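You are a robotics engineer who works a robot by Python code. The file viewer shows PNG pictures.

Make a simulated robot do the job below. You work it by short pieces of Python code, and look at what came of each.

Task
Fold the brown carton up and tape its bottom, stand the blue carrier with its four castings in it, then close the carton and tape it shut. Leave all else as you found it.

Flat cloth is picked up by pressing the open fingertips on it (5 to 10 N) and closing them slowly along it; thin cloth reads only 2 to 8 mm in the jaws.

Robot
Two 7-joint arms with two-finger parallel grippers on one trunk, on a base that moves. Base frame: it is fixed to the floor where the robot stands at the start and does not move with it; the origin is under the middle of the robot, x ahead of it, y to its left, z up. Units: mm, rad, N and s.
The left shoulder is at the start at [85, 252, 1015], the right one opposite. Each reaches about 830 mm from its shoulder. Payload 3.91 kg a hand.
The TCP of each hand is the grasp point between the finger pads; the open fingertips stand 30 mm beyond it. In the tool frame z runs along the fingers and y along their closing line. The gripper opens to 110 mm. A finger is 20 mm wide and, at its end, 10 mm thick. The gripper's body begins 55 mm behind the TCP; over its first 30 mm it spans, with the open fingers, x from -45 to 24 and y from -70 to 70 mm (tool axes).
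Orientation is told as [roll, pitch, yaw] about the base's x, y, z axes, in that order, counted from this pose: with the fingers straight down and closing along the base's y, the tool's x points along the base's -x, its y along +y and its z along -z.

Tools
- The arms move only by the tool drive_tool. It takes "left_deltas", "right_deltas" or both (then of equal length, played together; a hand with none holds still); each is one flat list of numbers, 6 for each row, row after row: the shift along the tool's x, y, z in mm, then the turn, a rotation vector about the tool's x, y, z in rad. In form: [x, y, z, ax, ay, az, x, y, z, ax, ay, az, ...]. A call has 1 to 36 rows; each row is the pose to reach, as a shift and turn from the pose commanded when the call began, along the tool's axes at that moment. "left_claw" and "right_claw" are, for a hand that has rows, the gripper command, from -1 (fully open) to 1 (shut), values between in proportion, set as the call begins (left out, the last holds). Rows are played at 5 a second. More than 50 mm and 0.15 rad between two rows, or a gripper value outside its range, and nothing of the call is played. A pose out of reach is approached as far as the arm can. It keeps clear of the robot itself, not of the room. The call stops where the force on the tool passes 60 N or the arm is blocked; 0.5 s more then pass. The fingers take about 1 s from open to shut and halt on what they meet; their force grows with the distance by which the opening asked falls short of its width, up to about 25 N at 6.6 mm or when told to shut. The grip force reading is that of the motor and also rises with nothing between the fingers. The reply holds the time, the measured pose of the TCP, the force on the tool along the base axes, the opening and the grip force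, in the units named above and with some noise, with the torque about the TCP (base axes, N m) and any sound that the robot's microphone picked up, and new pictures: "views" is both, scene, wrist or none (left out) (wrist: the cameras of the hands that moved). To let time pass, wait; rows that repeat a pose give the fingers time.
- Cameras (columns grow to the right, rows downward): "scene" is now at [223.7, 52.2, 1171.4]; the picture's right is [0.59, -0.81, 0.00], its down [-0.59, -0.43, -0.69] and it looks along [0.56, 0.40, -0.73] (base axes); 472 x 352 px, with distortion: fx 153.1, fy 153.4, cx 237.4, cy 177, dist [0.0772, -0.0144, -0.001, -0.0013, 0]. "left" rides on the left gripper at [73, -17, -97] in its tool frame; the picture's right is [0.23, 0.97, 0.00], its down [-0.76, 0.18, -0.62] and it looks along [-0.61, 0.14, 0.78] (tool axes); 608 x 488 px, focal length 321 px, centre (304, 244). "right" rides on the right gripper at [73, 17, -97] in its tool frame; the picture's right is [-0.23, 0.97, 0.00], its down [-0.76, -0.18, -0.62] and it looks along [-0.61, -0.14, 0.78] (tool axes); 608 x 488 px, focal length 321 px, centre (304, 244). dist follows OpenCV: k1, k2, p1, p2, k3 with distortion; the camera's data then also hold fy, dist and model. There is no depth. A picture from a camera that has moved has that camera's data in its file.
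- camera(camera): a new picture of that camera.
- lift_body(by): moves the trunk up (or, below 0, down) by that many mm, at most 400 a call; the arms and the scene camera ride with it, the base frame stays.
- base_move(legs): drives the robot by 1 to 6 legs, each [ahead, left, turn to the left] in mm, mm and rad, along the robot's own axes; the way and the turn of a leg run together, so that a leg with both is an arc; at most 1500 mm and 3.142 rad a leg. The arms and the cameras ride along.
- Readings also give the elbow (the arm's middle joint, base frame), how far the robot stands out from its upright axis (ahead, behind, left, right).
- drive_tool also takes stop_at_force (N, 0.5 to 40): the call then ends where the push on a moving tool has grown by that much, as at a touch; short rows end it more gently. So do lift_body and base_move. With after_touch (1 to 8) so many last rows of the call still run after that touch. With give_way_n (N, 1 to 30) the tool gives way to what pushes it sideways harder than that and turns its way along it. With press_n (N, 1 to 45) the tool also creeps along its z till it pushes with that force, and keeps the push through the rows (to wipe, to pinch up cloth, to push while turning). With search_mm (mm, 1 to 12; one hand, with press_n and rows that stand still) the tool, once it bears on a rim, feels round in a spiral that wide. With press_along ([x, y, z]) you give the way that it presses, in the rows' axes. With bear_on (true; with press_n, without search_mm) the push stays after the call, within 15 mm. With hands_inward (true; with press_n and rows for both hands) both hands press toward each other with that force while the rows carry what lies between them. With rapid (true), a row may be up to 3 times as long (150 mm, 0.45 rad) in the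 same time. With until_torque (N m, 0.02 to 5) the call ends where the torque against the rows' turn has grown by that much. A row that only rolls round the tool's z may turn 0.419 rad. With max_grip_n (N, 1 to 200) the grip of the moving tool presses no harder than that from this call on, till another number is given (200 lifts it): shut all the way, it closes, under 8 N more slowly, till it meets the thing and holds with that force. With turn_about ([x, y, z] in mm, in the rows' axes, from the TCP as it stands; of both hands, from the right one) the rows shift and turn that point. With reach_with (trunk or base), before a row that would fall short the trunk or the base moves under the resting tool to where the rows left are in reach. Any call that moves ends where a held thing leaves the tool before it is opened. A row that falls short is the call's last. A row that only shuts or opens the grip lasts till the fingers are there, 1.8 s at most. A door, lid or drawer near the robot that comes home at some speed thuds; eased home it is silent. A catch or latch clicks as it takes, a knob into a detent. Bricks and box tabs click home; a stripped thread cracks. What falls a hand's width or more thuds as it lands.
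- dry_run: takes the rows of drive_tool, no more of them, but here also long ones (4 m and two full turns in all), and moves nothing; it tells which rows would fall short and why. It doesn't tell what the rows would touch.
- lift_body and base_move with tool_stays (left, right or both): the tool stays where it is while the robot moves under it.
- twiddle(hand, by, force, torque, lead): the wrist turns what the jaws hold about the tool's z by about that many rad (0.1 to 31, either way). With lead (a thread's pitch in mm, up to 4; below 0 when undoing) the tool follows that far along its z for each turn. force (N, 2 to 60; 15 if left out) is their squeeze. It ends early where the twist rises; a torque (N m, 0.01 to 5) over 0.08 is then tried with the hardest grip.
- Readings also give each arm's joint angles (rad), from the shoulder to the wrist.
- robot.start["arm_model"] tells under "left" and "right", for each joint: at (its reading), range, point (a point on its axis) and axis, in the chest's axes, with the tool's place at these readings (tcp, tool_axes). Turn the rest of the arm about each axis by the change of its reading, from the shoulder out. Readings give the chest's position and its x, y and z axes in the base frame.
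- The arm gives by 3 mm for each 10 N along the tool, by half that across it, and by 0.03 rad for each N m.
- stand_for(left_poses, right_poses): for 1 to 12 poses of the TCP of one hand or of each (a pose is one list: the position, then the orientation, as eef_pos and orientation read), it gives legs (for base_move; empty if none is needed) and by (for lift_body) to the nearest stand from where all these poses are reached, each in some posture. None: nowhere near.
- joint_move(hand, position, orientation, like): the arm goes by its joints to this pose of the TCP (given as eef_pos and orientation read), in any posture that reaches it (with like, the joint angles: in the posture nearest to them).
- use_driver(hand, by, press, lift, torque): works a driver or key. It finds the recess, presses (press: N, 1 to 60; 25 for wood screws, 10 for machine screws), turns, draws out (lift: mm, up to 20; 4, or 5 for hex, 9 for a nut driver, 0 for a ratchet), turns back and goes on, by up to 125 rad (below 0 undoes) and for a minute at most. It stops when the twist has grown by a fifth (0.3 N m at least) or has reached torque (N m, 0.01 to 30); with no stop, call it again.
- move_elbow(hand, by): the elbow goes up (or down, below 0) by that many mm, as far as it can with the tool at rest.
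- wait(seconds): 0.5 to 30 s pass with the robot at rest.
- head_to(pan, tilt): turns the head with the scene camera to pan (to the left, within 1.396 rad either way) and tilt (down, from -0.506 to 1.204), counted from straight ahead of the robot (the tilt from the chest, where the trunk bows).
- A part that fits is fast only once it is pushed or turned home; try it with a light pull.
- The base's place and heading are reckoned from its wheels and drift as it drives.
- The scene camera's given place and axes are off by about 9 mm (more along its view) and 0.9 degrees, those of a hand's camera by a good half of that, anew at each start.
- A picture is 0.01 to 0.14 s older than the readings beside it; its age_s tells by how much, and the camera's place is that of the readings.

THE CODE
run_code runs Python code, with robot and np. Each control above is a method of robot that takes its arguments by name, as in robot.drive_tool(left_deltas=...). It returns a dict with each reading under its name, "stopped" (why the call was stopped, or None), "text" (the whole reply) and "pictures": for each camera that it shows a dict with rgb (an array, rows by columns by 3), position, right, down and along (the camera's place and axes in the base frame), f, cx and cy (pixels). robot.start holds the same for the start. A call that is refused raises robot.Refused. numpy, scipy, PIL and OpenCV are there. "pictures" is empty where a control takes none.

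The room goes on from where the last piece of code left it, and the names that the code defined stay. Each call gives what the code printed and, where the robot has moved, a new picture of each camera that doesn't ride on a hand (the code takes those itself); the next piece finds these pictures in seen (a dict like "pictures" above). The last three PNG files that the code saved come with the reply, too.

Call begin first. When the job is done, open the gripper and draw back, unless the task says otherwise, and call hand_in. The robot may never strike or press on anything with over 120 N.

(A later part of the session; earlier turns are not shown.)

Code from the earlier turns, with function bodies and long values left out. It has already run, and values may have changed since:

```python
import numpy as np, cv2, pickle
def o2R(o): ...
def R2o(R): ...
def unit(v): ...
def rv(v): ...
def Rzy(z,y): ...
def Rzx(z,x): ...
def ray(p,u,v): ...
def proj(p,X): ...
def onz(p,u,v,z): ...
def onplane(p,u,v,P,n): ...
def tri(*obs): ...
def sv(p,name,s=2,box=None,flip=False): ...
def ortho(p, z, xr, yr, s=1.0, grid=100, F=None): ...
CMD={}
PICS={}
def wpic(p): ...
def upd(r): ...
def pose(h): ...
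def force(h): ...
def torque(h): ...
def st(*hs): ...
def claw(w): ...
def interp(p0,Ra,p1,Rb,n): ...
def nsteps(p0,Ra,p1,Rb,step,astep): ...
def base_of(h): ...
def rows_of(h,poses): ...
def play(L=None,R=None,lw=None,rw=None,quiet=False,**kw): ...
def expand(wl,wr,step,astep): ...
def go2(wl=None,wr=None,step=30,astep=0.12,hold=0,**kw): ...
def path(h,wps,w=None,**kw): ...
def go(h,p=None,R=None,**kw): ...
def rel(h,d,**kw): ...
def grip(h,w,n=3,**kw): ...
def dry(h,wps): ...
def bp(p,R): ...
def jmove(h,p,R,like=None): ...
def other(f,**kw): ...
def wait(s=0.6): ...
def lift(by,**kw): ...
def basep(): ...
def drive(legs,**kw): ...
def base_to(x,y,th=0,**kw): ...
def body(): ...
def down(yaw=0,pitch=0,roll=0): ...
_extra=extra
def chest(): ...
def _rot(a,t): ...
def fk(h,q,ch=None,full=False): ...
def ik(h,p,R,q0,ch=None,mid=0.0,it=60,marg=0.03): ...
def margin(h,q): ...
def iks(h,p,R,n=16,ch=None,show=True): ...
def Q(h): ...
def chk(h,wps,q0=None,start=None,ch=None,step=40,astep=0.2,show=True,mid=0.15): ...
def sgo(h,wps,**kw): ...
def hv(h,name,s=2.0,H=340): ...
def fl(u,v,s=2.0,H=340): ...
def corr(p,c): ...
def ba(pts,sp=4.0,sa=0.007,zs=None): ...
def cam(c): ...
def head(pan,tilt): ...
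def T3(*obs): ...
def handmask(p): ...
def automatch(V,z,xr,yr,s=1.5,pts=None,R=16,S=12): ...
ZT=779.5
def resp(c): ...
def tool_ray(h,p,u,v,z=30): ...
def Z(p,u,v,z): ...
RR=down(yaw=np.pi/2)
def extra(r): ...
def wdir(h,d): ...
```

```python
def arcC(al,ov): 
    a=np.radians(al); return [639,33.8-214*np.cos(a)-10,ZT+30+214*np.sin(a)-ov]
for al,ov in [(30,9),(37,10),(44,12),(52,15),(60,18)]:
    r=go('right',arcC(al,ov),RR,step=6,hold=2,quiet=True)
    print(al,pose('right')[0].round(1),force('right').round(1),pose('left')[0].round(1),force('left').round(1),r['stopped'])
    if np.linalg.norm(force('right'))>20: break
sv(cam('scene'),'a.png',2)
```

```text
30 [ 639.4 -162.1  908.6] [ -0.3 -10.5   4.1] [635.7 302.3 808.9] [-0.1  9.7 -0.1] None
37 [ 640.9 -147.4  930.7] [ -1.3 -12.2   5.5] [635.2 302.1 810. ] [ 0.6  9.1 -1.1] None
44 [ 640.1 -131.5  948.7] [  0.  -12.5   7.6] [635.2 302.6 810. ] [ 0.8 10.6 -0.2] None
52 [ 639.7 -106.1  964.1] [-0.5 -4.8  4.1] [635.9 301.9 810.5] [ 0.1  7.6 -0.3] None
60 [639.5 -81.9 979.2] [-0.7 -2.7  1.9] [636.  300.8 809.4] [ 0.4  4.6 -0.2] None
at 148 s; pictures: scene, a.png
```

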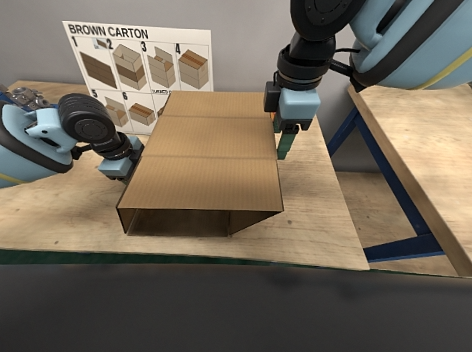

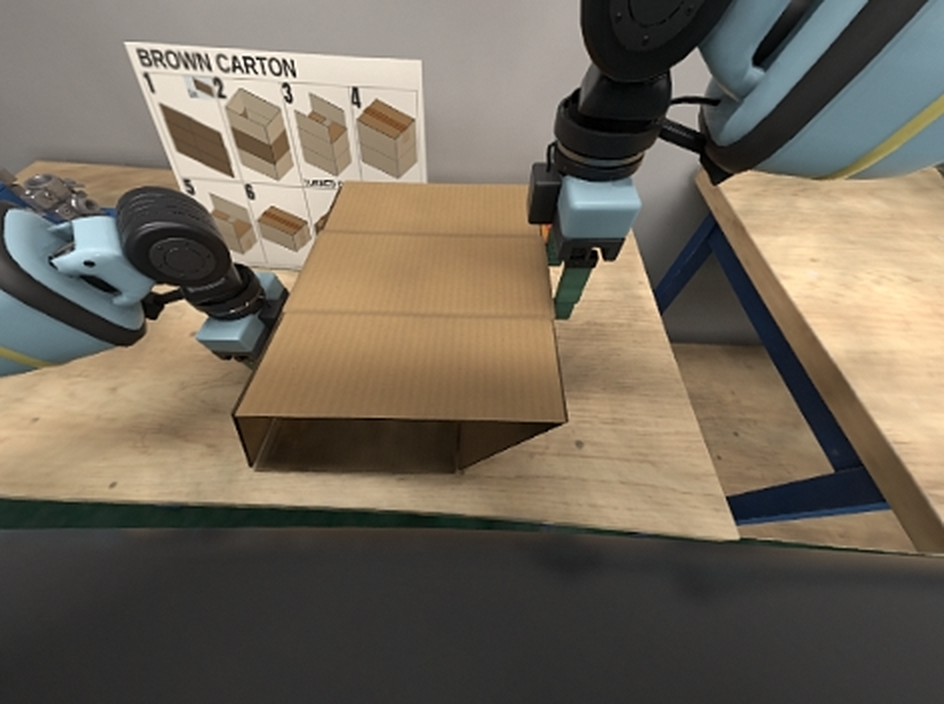

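```python
def Lstop(tau,yc):
    t=np.radians(tau); R=Rzx([0,-np.sin(t),-np.cos(t)],[0,1,0]); lead=np.array([636,yc,ZT+1.5+20*np.sin(t)])
    return lead-R@np.array([-10,0,30]),R
def Rpush(al,tau,Ay,ov=18,extra_=0):
    a=np.radians(al); t=np.radians(tau); R=Rzx([0,-np.sin(t),-np.cos(t)],[0,-1,0])
    C=np.array([639,Ay-257-214*np.cos(a),ZT+214*np.sin(a)])
    return C-R@np.array([-10,0,30-ov]),R
wl=[Lstop(10,290),Lstop(20,288.5),Lstop(30,287),Lstop(40,285.5)]
print(Rpush(60,0,290.8)[0],pose('right')[0])
wr=[Rpush(60,t,290.8) for t in (6,12,19,25)]
chk('left',wl); chk('right',wr+[Rpush(90,25,286),Rpush(110,30,282)])
```

```text
[639.    -83.2   976.829] [639.467 -81.918 979.2  ]
  chk l [636. 305. 812.] err 0.0 m 0.51 [ 1.69  1.11 -1.18  1.98  1.5  -1.5  -0.76] el [404. 541. 989.]
  chk l [636. 308. 813.] err 0.0 m 0.58 [ 1.64  1.17 -1.15  1.94  1.65 -1.36 -0.88] el [384. 551. 991.]
  chk l [636. 311. 812.] err 0.0 m 0.63 [ 1.57  1.22 -1.12  1.88  1.81 -1.26 -1.04] el [368. 558. 990.]
  chk l [636. 312. 810.] err 0.0 m 0.7 [ 1.49  1.25 -1.08  1.82  2.   -1.18 -1.2 ] el [356. 562. 986.]
  chk r [639. -82. 978.] err 0.0 m 0.23 [ 2.37  0.42 -1.5   1.79  1.79 -1.78 -0.18] el [ 558. -357. 1127.]
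  chk r [639. -80. 979.] err 0.0 m 0.21 [ 2.45  0.36 -1.61  1.76  1.83 -1.8  -0.18] el [ 558. -338. 1150.]
  chk r [639. -79. 979.] err 0.0 m 0.18 [ 2.51  0.29 -1.7   1.71  1.86 -1.83 -0.18] el [ 557. -314. 1170.]
  chk r [639. -77. 980.] err 0.0 m 0.15 [ 2.56  0.22 -1.78  1.67  1.89 -1.86 -0.19] el [ 555. -292. 1184.]
  chk r [ 639.   25. 1009.] err 0.0 m 0.11 [ 2.61 -0.09 -1.77  1.32  1.98 -1.9  -0.23] el [ 546. -188. 1197.]
  chk r [639.  96. 996.] err 5.0 m 0.03 [ 2.57 -0.37 -1.82  0.97  1.97 -1.98 -0.32] el [ 524. -100. 1172.]
at 148 s; pictures: none, as the robot has not moved
```

```python
r=drive([[-20,130,0]],tool_stays='both'); body(); st()
chk('left',wl); chk('right',wr+[Rpush(90,25,286),Rpush(110,30,282)])
```

```text
base [149.921 125.854   0.013] chest [ 210.  127. 1071.] ax [ 0.83  0.18 -0.53] travel [-324.0, 191.0] out [545.0, 312.0, 502.0, 541.0] t 151.0
L p [636.3 293.7 809.4] z [-0.01  0.01 -1.  ] y [ 1.  0. -0.] F [-0.2  1.1  0.9] T [0.06 0.02 0.02] w 69.7 g 0.0 q [ 1.74  0.65 -1.25  1.88  1.29 -1.74 -0.41] el [487. 559. 962.]
R p [640.  -87.7 977.1] z [ 0.  0. -1.] y [-1.  0. -0.] F [ 0.1 -1.9 -0.1] T [-0.01  0.02  0.06] w 70.2 g 0.1 q [ 2.21  0.79 -1.34  1.88  1.7  -1.82 -0.45] el [ 485. -340. 1085.]
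  chk l [636. 305. 812.] err 0.0 m 0.45 [ 1.72  0.77 -1.23  1.92  1.39 -1.55 -0.5 ] el [464. 592. 966.]
  chk l [636. 308. 813.] err 0.0 m 0.59 [ 1.67  0.85 -1.19  1.92  1.49 -1.4  -0.59] el [443. 612. 963.]
  chk l [636. 311. 812.] err 0.0 m 0.61 [ 1.6   0.91 -1.14  1.9   1.6  -1.26 -0.71] el [422. 627. 957.]
  chk l [636. 312. 810.] err 0.0 m 0.64 [ 1.51  0.96 -1.08  1.87  1.74 -1.14 -0.86] el [404. 637. 947.]
  chk r [639. -82. 978.] err 0.0 m 0.17 [ 2.31  0.74 -1.48  1.87  1.72 -1.83 -0.42] el [ 490. -327. 1110.]
  chk r [639. -80. 979.] err 0.0 m 0.16 [ 2.4   0.69 -1.6   1.86  1.73 -1.85 -0.41] el [ 495. -312. 1133.]
  chk r [639. -79. 979.] err 0.0 m 0.14 [ 2.48  0.62 -1.71  1.84  1.73 -1.87 -0.39] el [ 501. -293. 1154.]
  chk r [639. -77. 980.] err 0.0 m 0.12 [ 2.54  0.56 -1.81  1.82  1.75 -1.88 -0.37] el [ 506. -275. 1172.]
  chk r [ 639.   25. 1009.] err 0.0 m 0.14 [ 2.61  0.26 -1.82  1.62  1.9  -1.86 -0.31] el [ 524. -180. 1206.]
  chk r [639.  96. 996.] err 0.0 m 0.11 [ 2.6   0.   -1.86  1.4   1.94 -1.9  -0.29] el [ 530.  -96. 1201.]
at 151 s; pictures: scene
```

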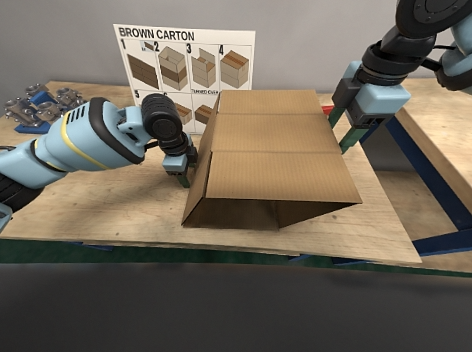

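```python
dy=-6.3
wl=[Lstop(10,290+dy),Lstop(20,288.5+dy),Lstop(30,287+dy),Lstop(40,285.5+dy)]
wr=[Rpush(60,t,290.8+dy) for t in (6,12,19,25)]
go2(wl,wr,step=6,astep=0.05,hold=2); st()
def Ay(al): return 285.5+dy+11/np.tan(np.radians(al))
for al in (68,76,84,92):
    r=go('right',*Rpush(al,25,Ay(al)),step=6,hold=2,quiet=True)
    print(al,pose('right')[0].round(1),force('right').round(1),pose('left')[0].round(1),force('left').round(1),r['stopped'])
    if np.linalg.norm(force('right'))>20: break
sv(cam('scene'),'a.png',2)
```

```text
L p [635.3 307.9 812.7] z [-0.   -0.65 -0.76] y [ 1. -0.  0.] F [-0.4  0.3  1.8] T [-0.02  0.06 -0.06] w 69.8 g 0.1 q [ 1.42  0.92 -0.95  1.87  1.69 -1.21 -0.84] el [402. 627. 928.]
R p [638.1 -82.3 979.2] z [ 0.   -0.43 -0.9 ] y [-1.  0. -0.] F [ 1.1 -1.2 -0.3] T [-0.03 -0.05 -0.02] w 70.2 g 0.0 q [ 2.6   0.56 -1.88  1.83  1.77 -1.83 -0.38] el [ 499. -275. 1184.]
68 [639.2 -56.3 992.9] [ 0.3 -0.9 -0.3] [637.6 307.8 813.1] [-1.2  2.8  1.7] None
76 [ 640.5  -32.2 1001.5] [ 0.5 -1.3 -0.5] [637.7 307.6 813.1] [0.4 3.  2.1] None
84 [ 637.6   -3.2 1009.1] [ 0.2 -1.8 -0.1] [636.8 308.  812.5] [0.1 2.2 0.1] None
92 [ 639.8   27.4 1007.9] [-0.6 -1.2  0.4] [636.9 307.7 812.5] [0.6 1.2 0.6] None
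at 161 s; pictures: scene, a.png
```

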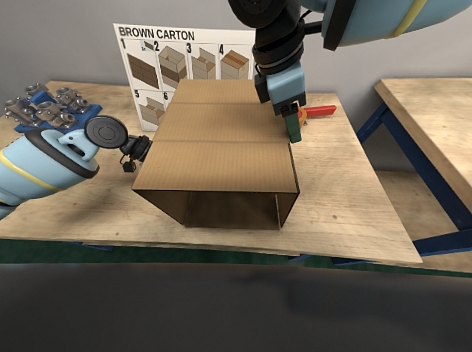

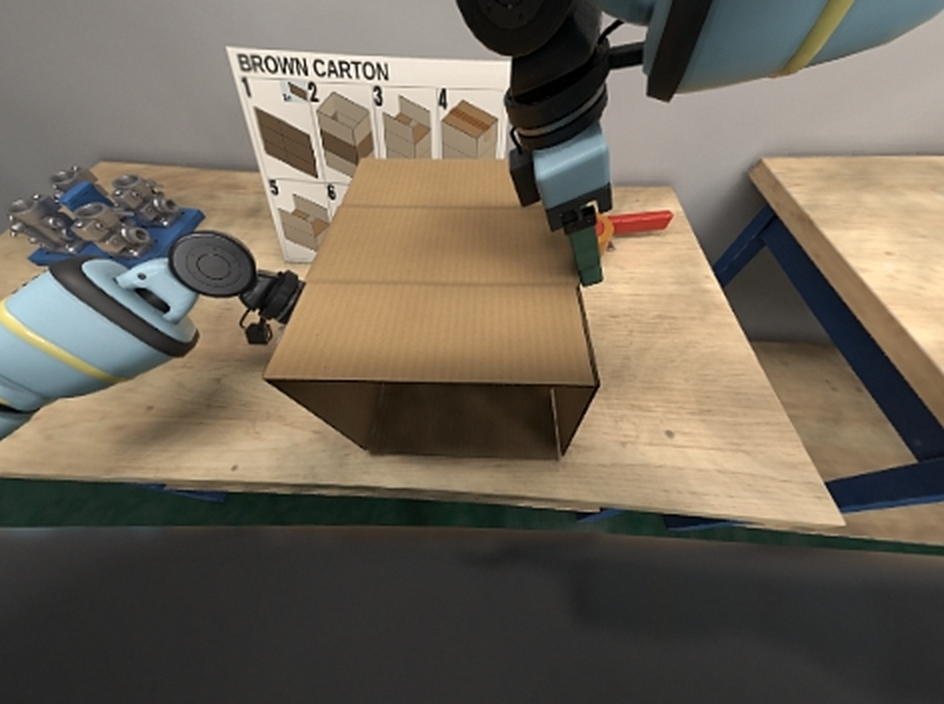

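```python
def quad(p,uvs,x=473,s=2):
    P=[onplane(p,u/s,v/s,[x,0,0],np.array([1.,0,0])) for u,v in uvs]; A,B,C,D=P
    ang=lambda a,b:np.degrees(np.arccos(unit(a)@unit(b)))
    print([q[1:].round(0) for q in P],'al',round(ang(B-A,D-A),1),round(ang(D-C,B-C),1),'len',[round(np.linalg.norm(P[i]-P[i-1])) for i in range(4)])
quad(PICS['scene'],[(368,452),(562,459),(598,385),(265,380)])
for al in (85,78,70):
    r=go('right',*Rpush(al,25,Ay(92)),step=6,hold=3,quiet=True)
    print(al,pose('right')[0].round(1),force('right').round(1),pose('left')[0].round(1),force('left').round(1),r['stopped'])
sv(cam('scene'),'a.png',2)
```

```text
[array([283., 776.]), array([ 25., 796.]), array([  48., 1001.]), array([303., 982.])] al 91.4 92.0 len [207, 258, 207, 256]
85 [ 638.1   -2.2 1009.6] [ 0.3 -0.1  1.1] [636.6 305.3 812.4] [0.2 0.3 0.2] None
78 [ 639.3  -25.  1003.8] [ 0.  -1.7  1.4] [636.6 305.3 812.4] [ 0.1  0.3 -0.6] None
70 [639.2 -54.7 994.6] [-0.5 -0.5 -1.1] [636.6 305.3 812.4] [ 0.1 -0.5  0.2] None
at 166 s; pictures: scene, a.png
```

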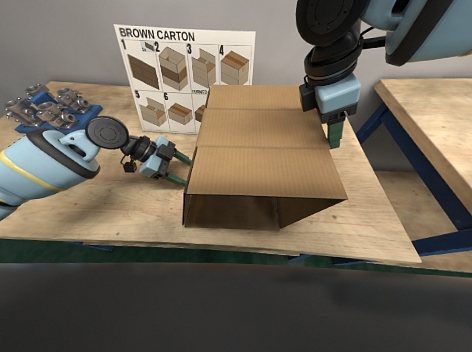

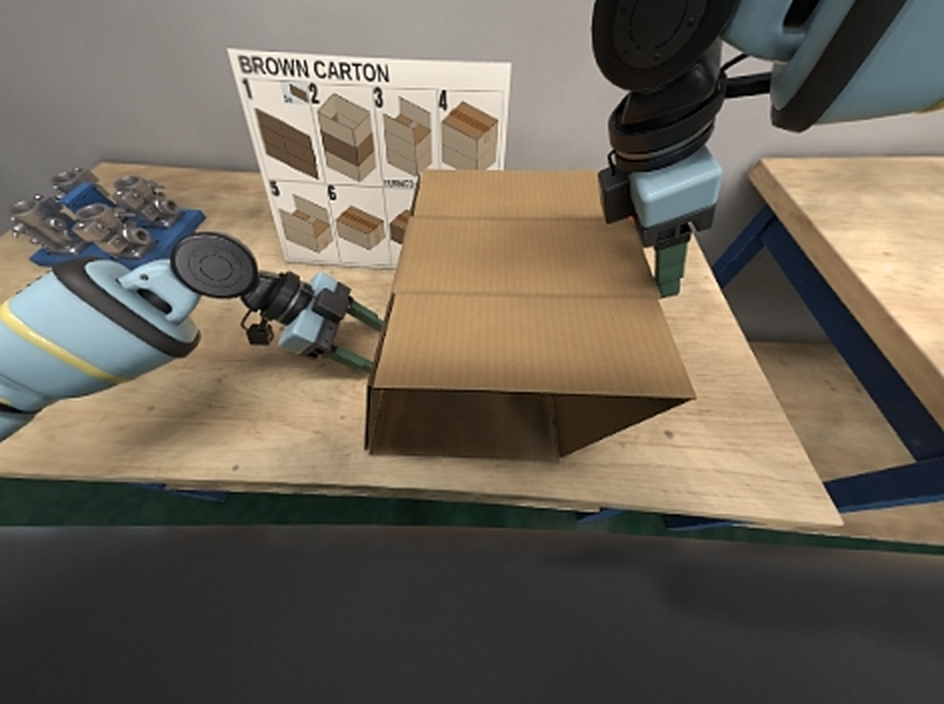

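```python
quad(PICS['scene'],[(370,453),(561,459),(695,398),(370,388)])
for al in (63,56):
    r=go('right',*Rpush(al,25,Ay(92)),step=6,hold=3,quiet=True)
    print(al,pose('right')[0].round(1),force('right').round(1),pose('left')[0].round(1),force('left').round(1),r['stopped'])
sv(cam('scene'),'a.png',2)
```

```text
[array([282., 771.]), array([ 26., 795.]), array([-26., 990.]), array([224., 977.])] al 68.8 72.0 len [214, 257, 202, 250]
63 [639.  -77.8 982.5] [ 1.1 -1.1  2.2] [636.5 305.3 812.4] [ 0.7 -0.1  0.7] None
56 [ 640.  -102.5  973.4] [ 0.8 -0.2  0.4] [636.6 305.4 812.4] [ 0.1 -0.   0. ] None
at 169 s; pictures: scene, a.png
```

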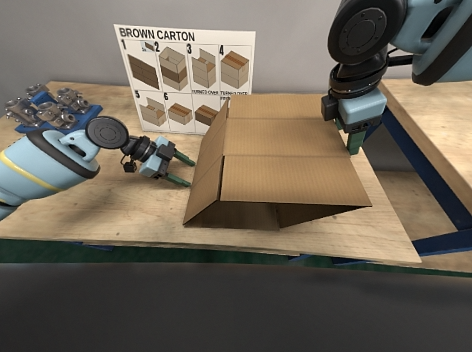

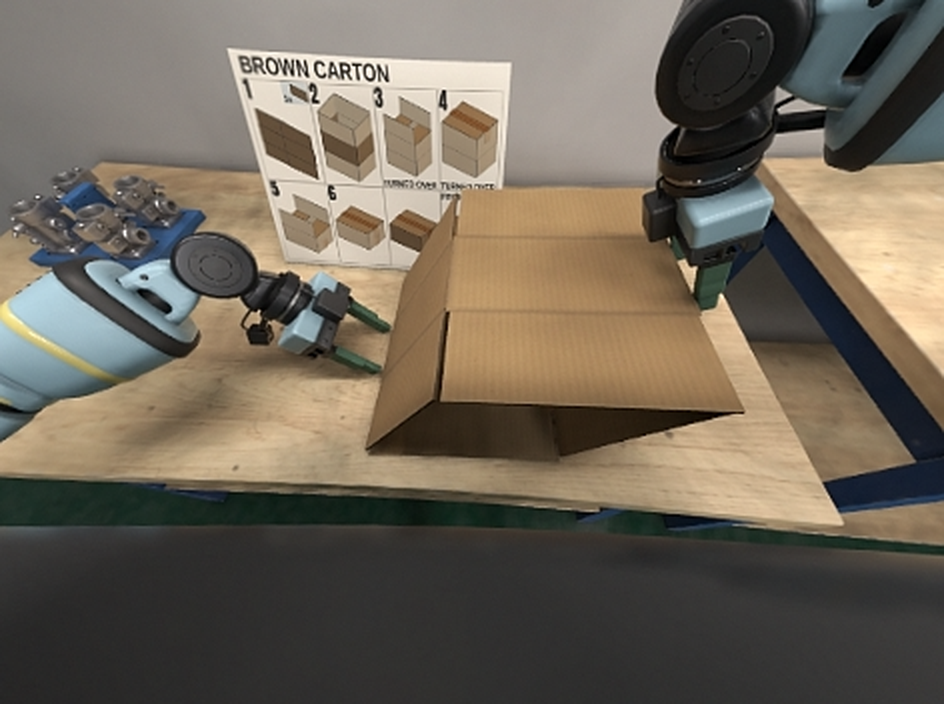

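```python
ch=chest()
for sy in (0,100,180):
    print(sy)
    c2=(ch[0]+[0,sy,0],ch[1])
    q0,e=ik('right',*Rpush(60,25,280),Q('right'),c2,mid=0.15)
    chk('right',[Rpush(60,25,280),Rpush(90,40,280),Rpush(110,45,280),Rpush(140,45,280)],q0=q0,ch=c2)
q0,e=ik('left',*pose('left'),Q('left'),c2,mid=0.15); print(q0,e)
```

```text
0
  chk r [639. -88. 980.] err 0.0 m 0.17 [ 2.59  0.57 -1.87  1.84  1.76 -1.84 -0.4 ] el [ 498. -281. 1183.]
  chk r [ 639.   23. 1009.] err 0.0 m 0.05 [ 2.67  0.11 -1.97  1.54  1.92 -1.96 -0.33] el [ 521. -132. 1223.]
  chk r [639.  98. 996.] err 0.1 m 0.03 [ 2.66 -0.18 -2.06  1.28  2.   -1.98 -0.37] el [ 513.  -38. 1212.]
  chk r [639. 188. 933.] err 32.5 m 0.03 [ 2.46 -0.37 -2.01  1.04  1.9  -1.98 -0.33] el [ 516.   22. 1146.]
100
  chk r [639. -88. 980.] err 0.0 m 0.11 [ 2.58  0.84 -1.86  1.9   1.62 -1.89 -0.59] el [ 453. -254. 1158.]
  chk r [ 639.   23. 1009.] err 0.0 m 0.05 [ 2.7   0.39 -2.01  1.76  1.81 -1.96 -0.39] el [ 504. -124. 1222.]
  chk r [639.  98. 996.] err 0.0 m 0.05 [ 2.68  0.12 -2.05  1.6   1.89 -1.96 -0.33] el [ 521.  -38. 1223.]
  chk r [639. 188. 933.] err 0.0 m 0.07 [ 2.51 -0.14 -2.05  1.34  1.89 -1.94 -0.27] el [ 535.   51. 1170.]
180
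  chk r [639. -88. 980.] err 0.0 m 0.07 [ 2.53  1.04 -1.8   1.89  1.49 -1.93 -0.8 ] el [ 412. -216. 1131.]
  chk r [ 639.   23. 1009.] err 0.0 m 0.04 [ 2.72  0.61 -2.04  1.86  1.68 -1.97 -0.5 ] el [ 477. -112. 1210.]
  chk r [639.  98. 996.] err 0.0 m 0.05 [ 2.7   0.35 -2.08  1.77  1.79 -1.96 -0.38] el [ 508.  -32. 1223.]
  chk r [639. 188. 933.] err 0.0 m 0.08 [ 2.56  0.08 -2.09  1.59  1.84 -1.89 -0.25] el [ 538.   57. 1187.]
[ 1.57   0.495 -1.167  1.806  1.399 -1.137 -0.455] 4.8596954228499255e-06
at 169 s; pictures: none, as the robot has not moved
```

```python
r=drive([[0,110,0]],tool_stays='both'); body(); st()
off=pose('left')[0]-np.array([636.6,305.4,812.4]); print(off,pose('right')[0]-np.array([640,-102.5,973.4]))
dy+=off[1]
CMD.clear()
for al,t in ((62,25),(72,26),(82,28),(92,30),(100,32)):
    r=go('right',*Rpush(al,t,Ay(92),ov=20),step=6,hold=1,quiet=True)
    print(al,pose('right')[0].round(1),force('right').round(1),pose('left')[0].round(1),force('left').round(1),r['stopped'])
    if np.linalg.norm(force('right'))>20: break
st();sv(cam('scene'),'a.png',2)
```

```text
base [146.934 228.891   0.006] chest [ 208.  234. 1071.] ax [ 0.83  0.18 -0.53] travel [-324.0, 190.0] out [545.0, 312.0, 511.0, 569.0] t 172.2
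L p [635.5 301.8 811.6] z [ 0.   -0.64 -0.77] y [ 1. -0.  0.] F [ 0.   0.5 -0.1] T [ 0.01 -0.    0.02] w 69.7 g 0.0 q [ 1.5   0.66 -1.06  1.87  1.49 -1.18 -0.59] el [455. 667. 904.]
R p [ 638.9 -108.6  972.8] z [-0.   -0.42 -0.91] y [-1.  0.  0.] F [ 0.4 -0.3  0.1] T [-0.01 -0.02 -0.02] w 69.8 g 0.0 q [ 2.64  0.89 -1.96  1.9   1.61 -1.84 -0.65] el [ 439. -258. 1166.]
[-1.086 -3.631 -0.8  ] [-1.149 -6.065 -0.6  ]
62 [639.3 -86.5 985.3] [-0.9 -7.2 10.1] [636.1 304.8 812.5] [0.6 4.7 0.7] None
72 [637.2 -50.9 999.9] [-0.3 -3.3  4.9] [635.5 305.  813.3] [0.2 5.6 2.1] None
82 [ 638.3  -14.4 1006.6] [-0.2 -1.5  0.1] [634.5 303.4 813.2] [0.1 1.2 1.8] None
92 [ 639.9   21.7 1006.2] [-0.2 -0.4 -0.4] [635.2 304.  813.4] [ 0.1  1.1 -1.2] None
100 [ 640.7   51.7 1002.7] [ 0.1 -1.9  0.5] [635.2 304.1 813.4] [-0.3  1.6 -1.2] None
L p [635.2 304.1 813.4] z [-0.   -0.64 -0.76] y [ 1.   -0.01  0.  ] F [-0.3  1.6 -1.2] T [0.05 0.02 0.01] w 69.7 g 0.1 q [ 1.49  0.66 -1.06  1.87  1.49 -1.18 -0.59] el [455. 670. 907.]
R p [ 640.7   51.7 1002.7] z [-0.   -0.53 -0.85] y [-1. -0.  0.] F [ 0.1 -1.9  0.5] T [-0.01  0.   -0.07] w 69.8 g 0.2 q [ 2.67  0.4  -1.95  1.74  1.84 -1.89 -0.38] el [ 505. -119. 1214.]
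at 180 s; pictures: scene, a.png
```

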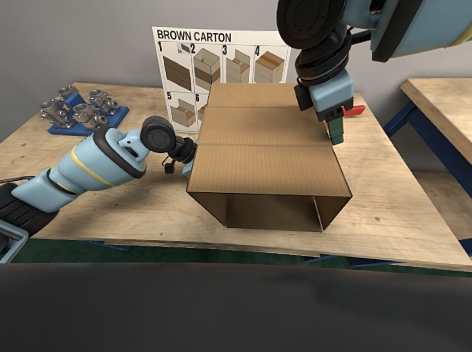

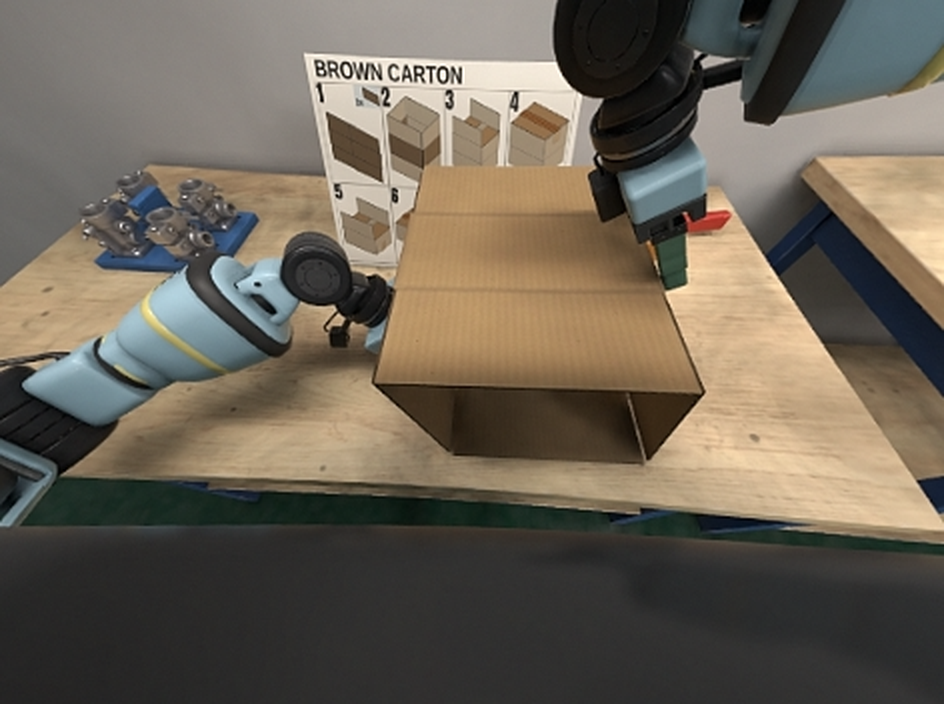

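```python
quad(PICS['scene'],[(450,453),(646,462),(703,392),(374,384)])
r=go('right',*Rpush(107,34,Ay(100),ov=25),step=4,hold=1,quiet=True); st()
rel('left',[0,20,3],step=4,hold=1); st()
sv(cam('scene'),'a.png',2)
```

```text
[array([277., 786.]), array([ 31., 804.]), array([ 78., 997.]), array([326., 982.])] al 99.6 100.3 len [202, 247, 199, 248]
L p [635.8 303.  811.4] z [ 0.   -0.65 -0.76] y [ 1. -0.  0.] F [-0.6  1.9 -2.5] T [-0.19 -0.06  0.  ] w 69.7 g 0.0 q [ 1.49  0.66 -1.06  1.87  1.49 -1.18 -0.6 ] el [450. 670. 907.]
R p [638.6  75.2 994.1] z [-0.   -0.56 -0.83] y [-1.  0. -0.] F [ 0.6 -2.4 -0.3] T [-0.03 -0.01 -0.1 ] w 70.1 g 0.5 q [ 2.64  0.32 -1.94  1.7   1.84 -1.9  -0.33] el [ 515.  -96. 1210.]
L p [634.7 322.1 816.9] z [-0.   -0.65 -0.76] y [ 1. -0.  0.] F [-0.4  1.4 -0.8] T [-0.03  0.01  0.01] w 69.7 g 0.1 q [ 1.48  0.71 -1.04  1.88  1.52 -1.19 -0.62] el [446. 683. 908.]
R p [638.4  75.7 994.2] z [-0.   -0.56 -0.83] y [-1.    0.01 -0.  ] F [ 0.5 -0.6  0.1] T [ 0.    0.   -0.03] w 70.0 g 0.2 q [ 2.64  0.32 -1.94  1.7   1.84 -1.9  -0.33] el [ 515.  -96. 1210.]
at 183 s; pictures: scene, a.png
```

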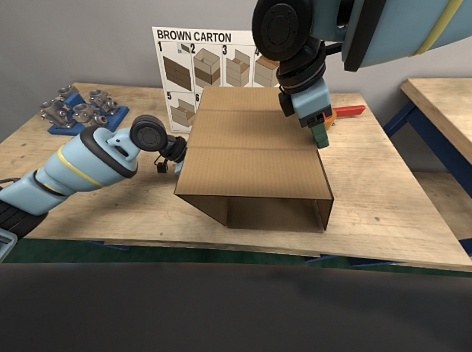

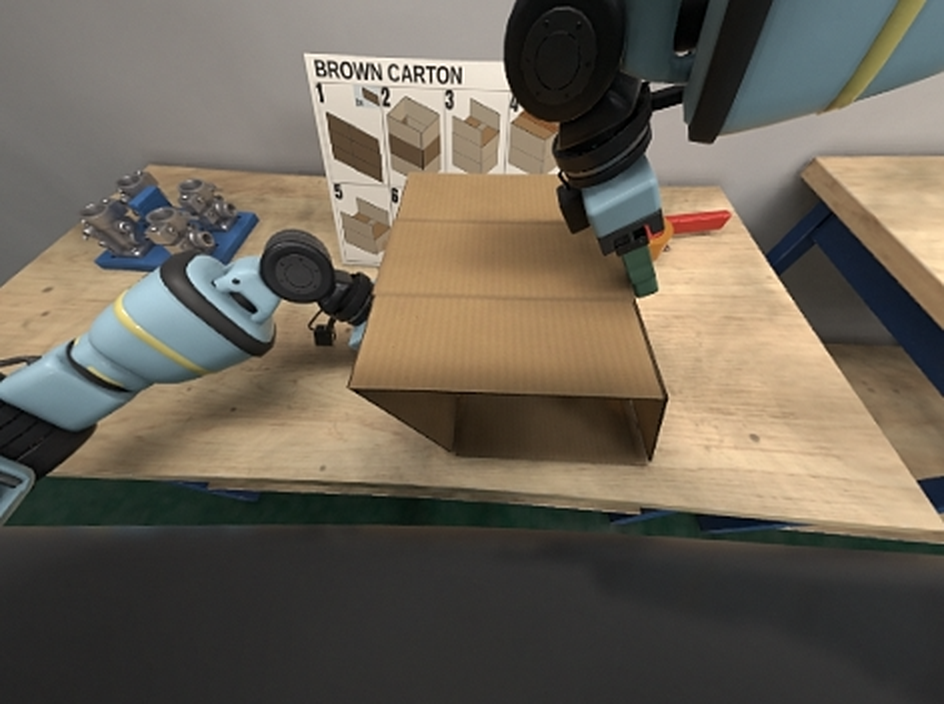

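```python
sgo('left',[([635,420,850],None),([620,560,900],None)])
A0=Ay(100)
for al,t,ov in ((113,34,27),(119,34,29),(125,34,31),(131,34,33)):
    r=go('right',*Rpush(al,t,A0,ov=ov),step=5,hold=1,quiet=True)
    print(al,pose('right')[0].round(1),force('right').round(1),r['stopped'])
    if np.linalg.norm(force('right'))>20: break
st();sv(cam('scene'),'a.png',2)
```

```text
113 [637.3  94.4 986. ] [ 0.6 -0.5  1.3] None
119 [640.2 111.8 972. ] [ 0.  -1.2  0. ] None
125 [636.6 132.6 958.7] [-0.5 -0.5  0.5] None
131 [640.4 143.7 945.8] [ 0.7 -1.6  2.3] None
L p [620.2 560.7 900.6] z [ 0.   -0.64 -0.76] y [ 1. -0.  0.] F [-0.8 -0.4 -0.6] T [-0.01 -0.01 -0.03] w 69.7 g 0.0 q [ 1.44  1.23 -0.76  1.81  2.01 -1.43 -1.09] el [337. 788. 993.]
R p [640.4 143.7 945.8] z [ 0.01 -0.56 -0.83] y [-1.   -0.01 -0.  ] F [ 0.7 -1.6  2.3] T [-0.06  0.02 -0.02] w 70.0 g 0.1 q [ 2.57  0.11 -1.99  1.57  1.87 -1.82 -0.26] el [ 534.  -28. 1189.]
at 191 s; pictures: scene, a.png
```

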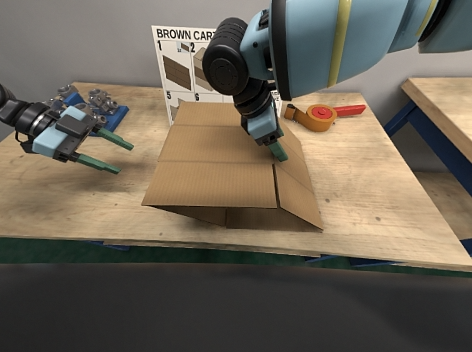

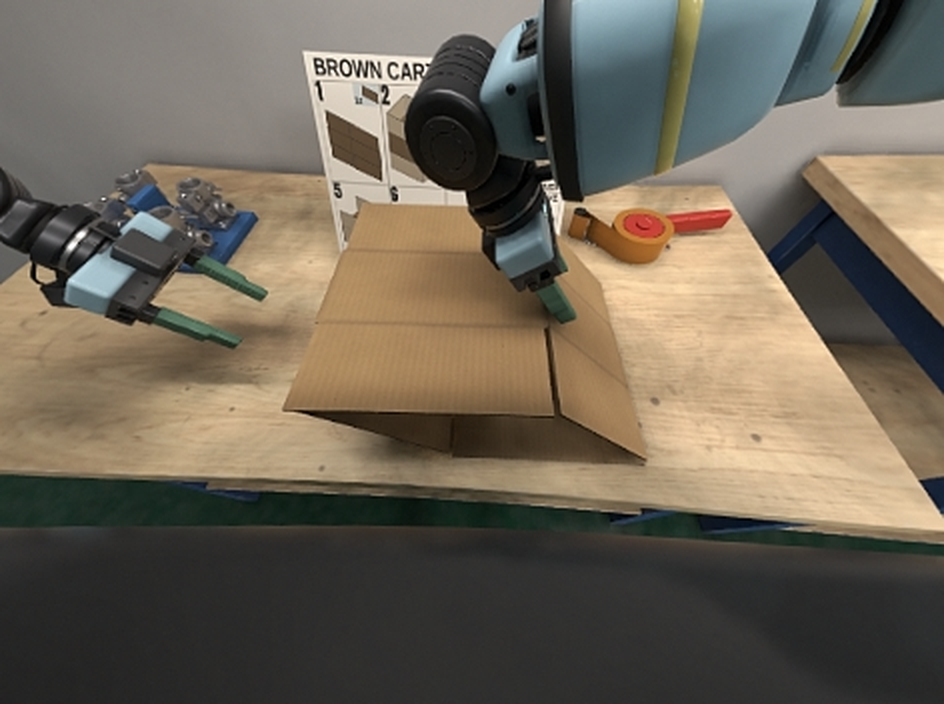

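```python
quad(PICS['scene'],[(451,454),(646,462),(556,416),(283,409)])
wp=[Rpush(al,34,A0,ov=ov) for al,ov in ((125,28),(115,22),(105,17),(95,15),(85,14))]
r=path('right',wp,step=7,hold=2,quiet=True)
st('right');sv(cam('scene'),'a.png',2)
```

```text
[array([276., 781.]), array([ 31., 804.]), array([169., 933.]), array([429., 918.])] al 132.8 133.3 len [206, 246, 189, 261]
R p [ 638.5   -0.2 1009.5] z [-0.   -0.56 -0.83] y [-1.    0.01 -0.  ] F [ 0.9 -0.8  0.1] T [-0.   -0.02  0.02] w 70.0 g 0.0 q [ 2.72  0.51 -2.    1.81  1.8  -1.9  -0.44] el [ 486. -157. 1219.]
at 197 s; pictures: scene, a.png
```

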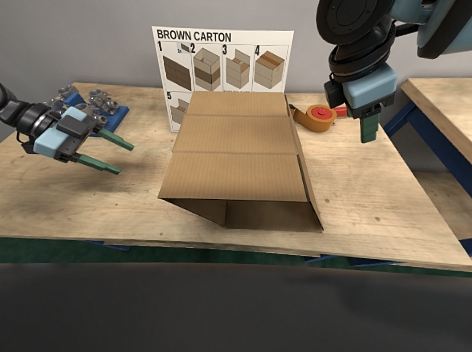

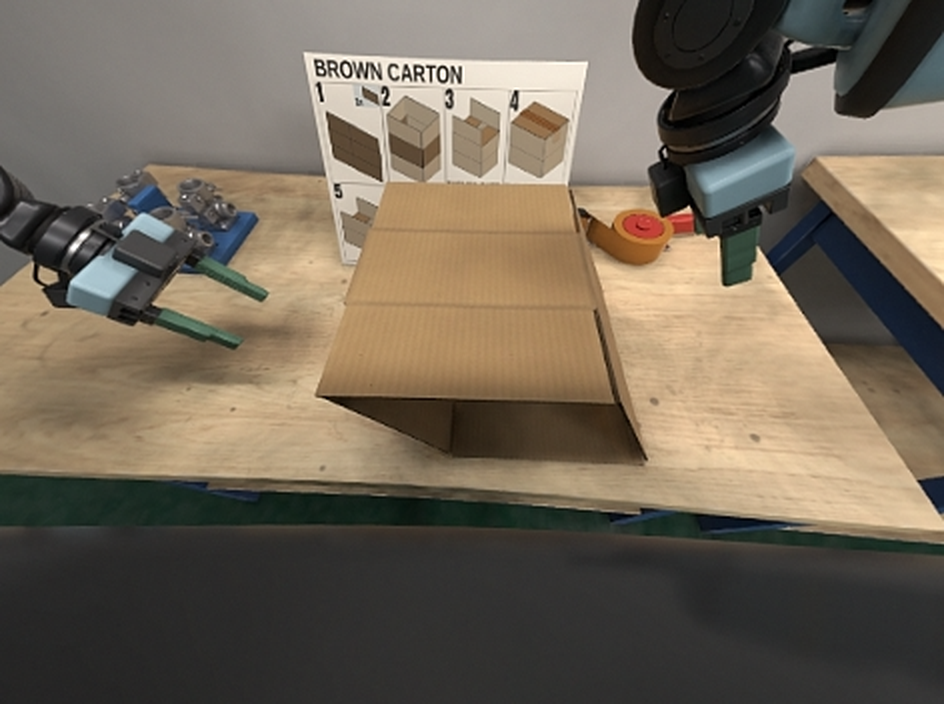

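```python
quad(PICS['scene'],[(451,454),(646,462),(616,403),(317,395)])
path('right',[([600,-60,1060],down(yaw=1.2)),([560,-80,1060],down(yaw=0,pitch=-0.6))])
path('left',[([560,500,1050],down(yaw=-0.8,pitch=-0.3)),([560,480,1060],down(yaw=0,pitch=-0.6))])
st(); ch=chest(); body()
def Rh(al,pitch=0.0): return rv([-np.radians(al-90),0,0])@down(pitch=-np.pi/2+pitch)
print(Rh(116))
for bx in (-100,-30,40):
    c2=(ch[0]+[bx-147,-30,0],ch[1]); print(bx)
    for h,y in (('left',326),('right',69)):
        q0,e=ik(h,[560+bx-147,y,1060],down(pitch=-0.6),Q(h),c2,mid=0.15)
        chk(h,[([440,y,885],Rh(116,0.15)),([515,y,880],Rh(116,0.15)),([515,y,1000],Rh(90,0.15)),([600,y,1070],down(pitch=0.15))],q0=q0,ch=c2)
```

```text
[array([276., 781.]), array([ 31., 804.]), array([128., 970.]), array([382., 955.])] al 116.0 117.3 len [204, 246, 192, 254]
L p [ 560.1  481.7 1059. ] z [ 0.57  0.   -0.82] y [0. 1. 0.] F [0.4 0.1 0.6] T [-0.02 -0.02  0.02] w 69.7 g 0.1 q [ 2.22  1.04 -1.    2.44  1.49 -1.84  1.31] el [ 411.  759. 1094.]
R p [ 560.3  -78.6 1059.4] z [ 0.56 -0.   -0.83] y [0. 1. 0.] F [ 0.6 -0.7 -0.6] T [ 0.01 -0.    0.01] w 70.0 g 0.0 q [ 2.62  1.35 -1.44  2.42  1.58 -1.61  1.08] el [ 319. -335. 1109.]
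base [146.975 229.087   0.006] chest [ 208.  234. 1069.] ax [ 0.82  0.18 -0.54] travel [-324.0, 190.0] out [439.0, 312.0, 598.0, 636.0] t 204.8
[[-0.     0.     1.   ]
 [-0.438  0.899 -0.   ]
 [-0.899 -0.438 -0.   ]]
-100
  chk l [440. 326. 885.] err 0.0 m 0.03 [ 1.76  0.68 -1.7   2.24 -0.33 -1.52  2.12] el [233. 643. 953.]
  chk l [515. 326. 880.] err 0.0 m 0.4 [ 1.69  0.64 -1.53  1.99 -0.3  -1.28  2.05] el [234. 631. 937.]
  chk l [ 515.  326. 1000.] err 0.0 m 0.43 [ 1.93  0.62 -1.43  2.08  0.02 -1.46  1.45] el [ 259.  626. 1002.]
  chk l [ 600.  326. 1070.] err 65.4 m 0.03 [ 2.42 -0.02 -1.36  0.36  1.51 -1.98  0.41] el [ 294.  422. 1157.]
  chk r [440.  69. 885.] err 0.1 m 0.05 [ 2.05  0.58 -2.01  2.23 -0.16 -1.74  1.48] el [ 272. -206. 1022.]
  chk r [515.  69. 880.] err 0.0 m 0.39 [ 1.94  0.59 -1.82  1.98 -0.19 -1.49  1.36] el [ 265. -208.  993.]
  chk r [ 515.   69. 1000.] err 0.0 m 0.4 [ 1.92  0.67 -1.42  2.11  0.03 -1.45  1.45] el [ 254. -230. 1003.]
  chk r [ 600.   69. 1070.] err 59.5 m 0.03 [ 2.42  0.01 -1.38  0.36  1.53 -1.98  0.39] el [ 297.  -20. 1158.]
-30
  chk l [440. 326. 885.] err 39.0 m 0.03 [ 1.7   0.68 -1.76  2.43 -0.43 -1.72  2.08] el [295. 643. 936.]
  chk l [515. 326. 880.] err 0.0 m 0.18 [ 1.62  0.68 -1.55  2.22 -0.37 -1.46  2.02] el [287. 644. 921.]
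  chk l [ 515.  326. 1000.] err 0.0 m 0.19 [ 1.84  0.63 -1.38  2.32 -0.03 -1.67  1.41] el [321. 631. 981.]
  chk l [ 600.  326. 1070.] err 0.0 m 0.03 [ 2.48  0.08 -1.6   0.61  1.86 -1.97  0.57] el [ 362.  454. 1169.]
  chk r [440.  69. 885.] err 30.0 m 0.03 [ 2.49  0.14 -2.53  2.42  0.25 -1.98  2.18] el [ 370.  -76. 1149.]
  chk r [515.  69. 880.] err 0.0 m 0.13 [ 2.31  0.42 -2.31  2.21  0.01 -1.75  1.79] el [ 362. -162. 1092.]
  chk r [ 515.   69. 1000.] err 0.0 m 0.16 [ 2.18  0.7  -1.73  2.35  0.09 -1.64  1.7 ] el [ 325. -237. 1065.]
  chk r [ 600.   69. 1070.] err 0.0 m 0.04 [ 2.48  0.14 -1.6   0.68  1.86 -1.97  0.6 ] el [ 364.  -64. 1169.]
40
  chk l [440. 326. 885.] err 82.5 m 0.03 [ 2.4   0.17 -2.54  2.48  0.02 -1.98  2.97] el [ 442.  498. 1121.]
  chk l [515. 326. 880.] err 16.1 m 0.03 [ 2.25  0.43 -2.32  2.41 -0.15 -1.87  2.64] el [ 428.  577. 1074.]
  chk l [ 515.  326. 1000.] err 18.6 m 0.03 [ 2.21  0.57 -1.76  2.48  0.12 -1.9   1.77] el [ 412.  612. 1073.]
  chk l [ 600.  326. 1070.] err 0.0 m 0.03 [ 2.5   0.33 -1.56  1.18  1.97 -1.91  0.92] el [ 419.  537. 1175.]
  chk r [440.  69. 885.] err 70.4 m 0.03 [ 2.63 -0.32 -2.54  2.48  0.78 -1.98  2.66] el [ 404.   76. 1183.]
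  chk r [515.  69. 880.] err 25.4 m 0.03 [ 2.44  0.2  -2.5   2.4   0.18 -1.98  2.1 ] el [ 442.  -93. 1133.]
  chk r [ 515.   69. 1000.] err 29.9 m 0.03 [ 2.42  0.56 -1.98  2.48  0.22 -1.84  1.97] el [ 409. -199. 1131.]
  chk r [ 600.   69. 1070.] err 10.6 m 0.03 [ 2.51  0.38 -1.57  1.22  1.98 -1.91  0.92] el [ 418. -141. 1175.]
at 205 s; pictures: scene
```

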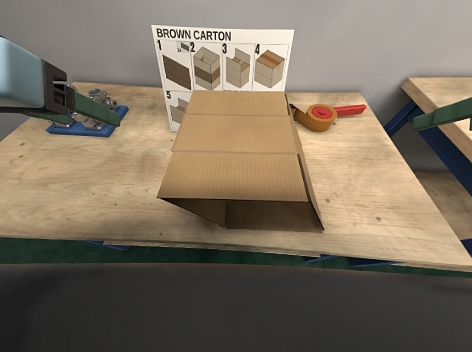

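```python
base_to(-100,200); body()
wl=[([390,400,1000],down(pitch=-1.0)),([420,326,890],Rh(116,0.15))]
wr=[([390,0,1000],down(pitch=-1.0)),([420,69,890],Rh(116,0.15))]
a=chk('left',wl); b=chk('right',wr)
```

```text
base [-92.581 204.425   0.004] chest [ -31.  204. 1069.] ax [ 0.83  0.18 -0.54] travel [-322.0, 193.0] out [439.0, 312.0, 598.0, 637.0] t 207.0
  chk l [ 390.  400. 1000.] err 12.5 m 0.03 [ 2.11  0.91 -1.34  2.48  0.73 -1.66  1.46] el [ 212.  701. 1059.]
  chk l [420. 326. 890.] err 15.7 m 0.03 [ 1.52  0.69 -1.47  2.33 -0.42 -1.53  1.92] el [210. 646. 901.]
  chk r [ 390.    0. 1000.] err 18.7 m 0.03 [ 2.32  0.96 -1.57  2.48  0.77 -1.55  1.54] el [ 200. -303. 1099.]
  chk r [420.  69. 890.] err 16.2 m 0.03 [ 1.93  0.62 -1.9   2.32 -0.25 -1.81  1.35] el [ 267. -216.  989.]
at 207 s; pictures: scene
```

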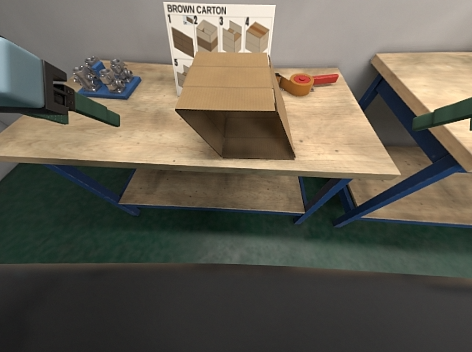

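```python
drive([[-60,0,0]]); body()
wl=[([380,400,980],down(pitch=-1.0)),([415,326,895],Rh(116,0.15))]
wr=[([380,0,980],down(pitch=-1.0)),([415,69,895],Rh(116,0.15))]
a=chk('left',wl); b=chk('right',wr)
if max(a,b)<3:
    go2(wl,wr,lw=60,rw=60); st()
    wait(0.5)
    VL=hv('left','a.png',2); VR=hv('right','b.png',2); sv(cam('scene'),'c.png',2)
```

```text
base [-146.771  206.254    0.004] chest [ -88.  203. 1069.] ax [ 0.82  0.18 -0.54] travel [-322.0, 193.0] out [440.0, 312.0, 598.0, 637.0] t 208.5
  chk l [380. 400. 980.] err 0.0 m 0.06 [ 2.07  0.91 -1.4   2.37  0.63 -1.54  1.42] el [ 156.  700. 1047.]
  chk l [415. 326. 895.] err 0.0 m 0.15 [ 1.57  0.68 -1.43  2.18 -0.33 -1.4   1.93] el [165. 641. 913.]
  chk r [380.   0. 980.] err 0.0 m 0.05 [ 2.13  0.94 -1.47  2.38  0.64 -1.5   1.44] el [ 151. -300. 1060.]
  chk r [415.  69. 895.] err 0.0 m 0.15 [ 1.84  0.64 -1.72  2.17 -0.24 -1.63  1.25] el [ 202. -222.  971.]
L p [416.5 326.3 893.9] z [ 0.99 -0.06 -0.14] y [-0.    0.9  -0.44] F [ 0.2 -0.   0.9] T [-0.03 -0.04  0.  ] w 59.9 g 0.2 q [ 1.57  0.67 -1.43  2.17 -0.34 -1.4   1.94] el [163. 637. 914.]
R p [412.9  69.9 897. ] z [ 0.99 -0.07 -0.14] y [-0.    0.9  -0.43] F [-0.5  0.  -0.2] T [-0.03  0.01 -0.04] w 60.0 g 0.0 q [ 2.11  0.57 -2.02  2.17 -0.11 -1.66  1.5 ] el [ 225. -202. 1039.]
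at 213 s; pictures: scene, a.png, b.png, c.png
```

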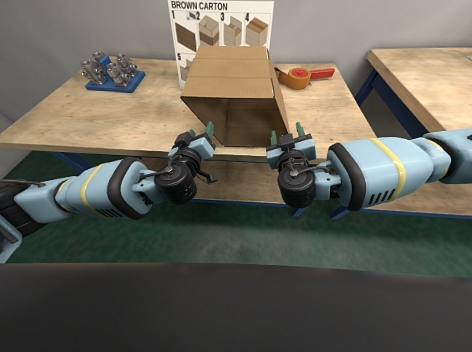

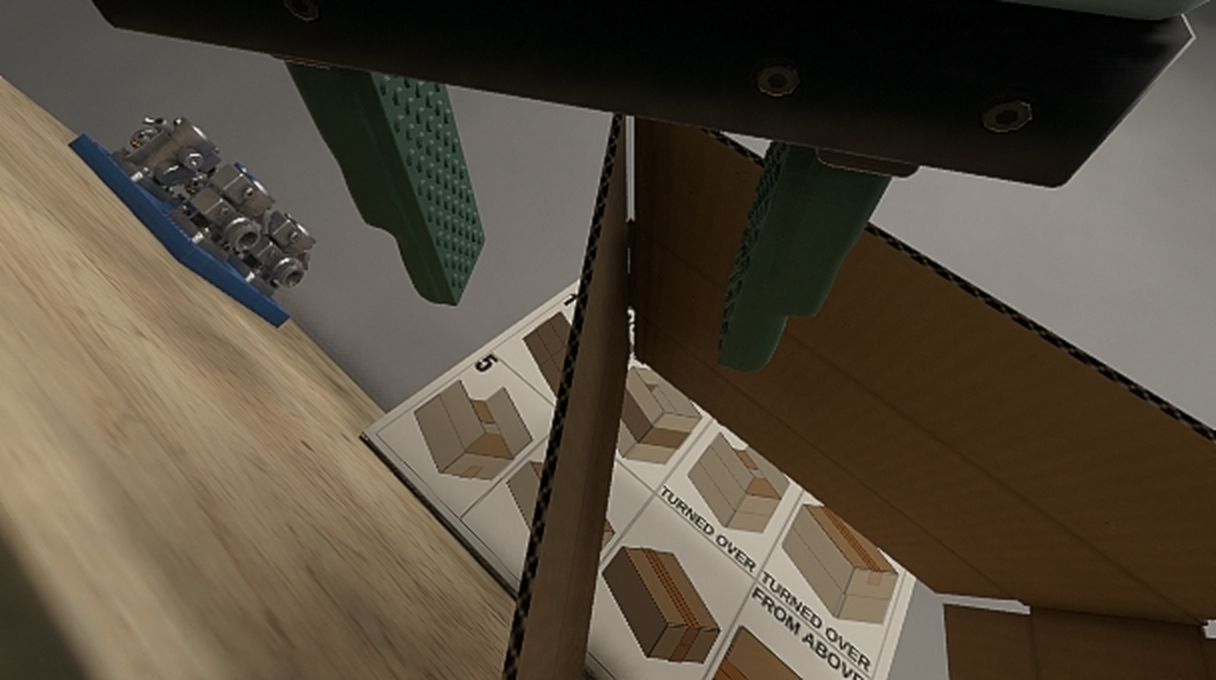

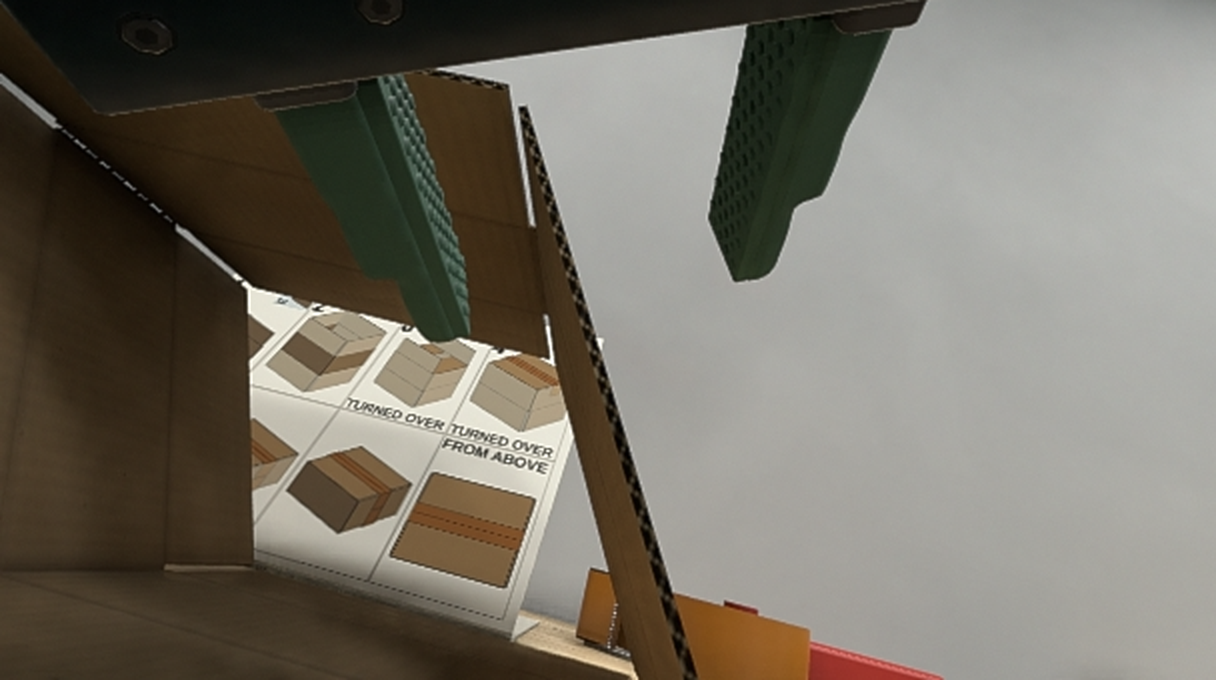

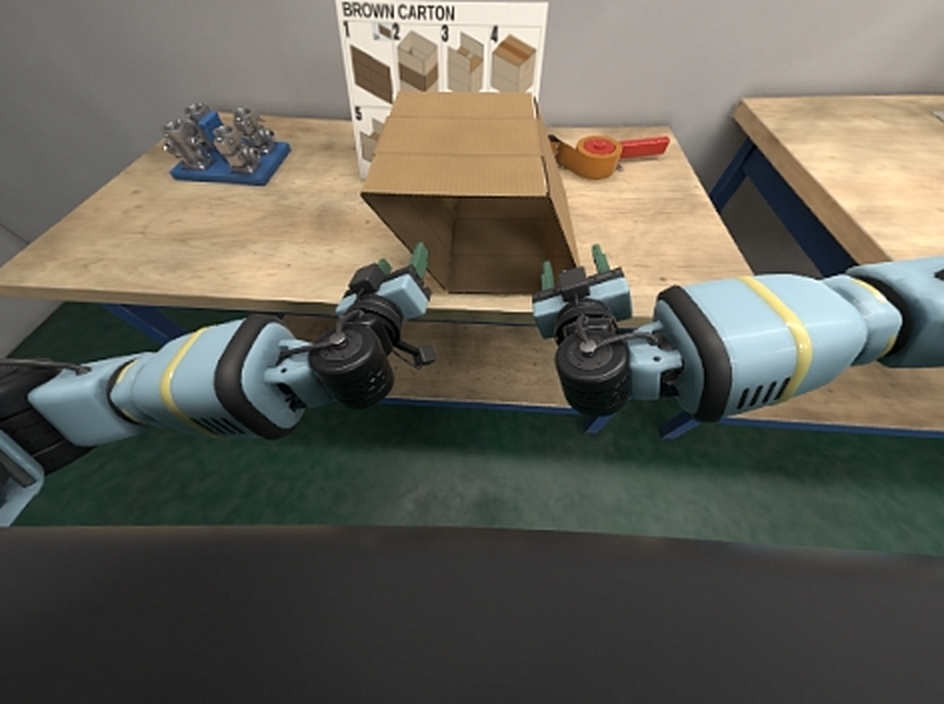

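```python
Sx=PICS['scene']
print(tri((VR,*fl(525,107)),(Sx,550/2,196/2)))
print('far corners',T3((VL,636,360),(VR,247,287)),T3((VL,631,222),(VR,55,126)))
print('card corner',onz(VL,*fl(362,437),ZT+2), onz(VR,*fl(512,640),ZT+2))
X=np.array([1.,0,0])
for x in (465,475):
    print(x,[onplane(VL,*fl(*uv),[x,0,0],X).round(1) for uv in [(618,117),(510,675)]],[onplane(VR,*fl(*uv),[x,0,0],X).round(1) for uv in [(525,107),(688,675)]])
```

```text
(array([486.145, 117.503, 962.771]), [8.8, 8.8])
far corners (array([799.356, 364.416, 960.217]), [0.8, 0.8]) (array([589.391, 374.465, 967.179]), [2.1, 2.1])
card corner [862.149 515.558 781.5  ] [818.048  88.995 781.5  ]
465 [array([465. , 361.2, 946.3]), array([465. , 290.5, 820.7])] [array([465. , 103. , 950.7]), array([465. ,  29.5, 821.4])]
475 [array([475., 366., 952.]), array([475. , 291. , 818.7])] [array([475. , 106. , 957.8]), array([475. ,  27.9, 820.5])]
at 213 s; pictures: none, as the robot has not moved
```

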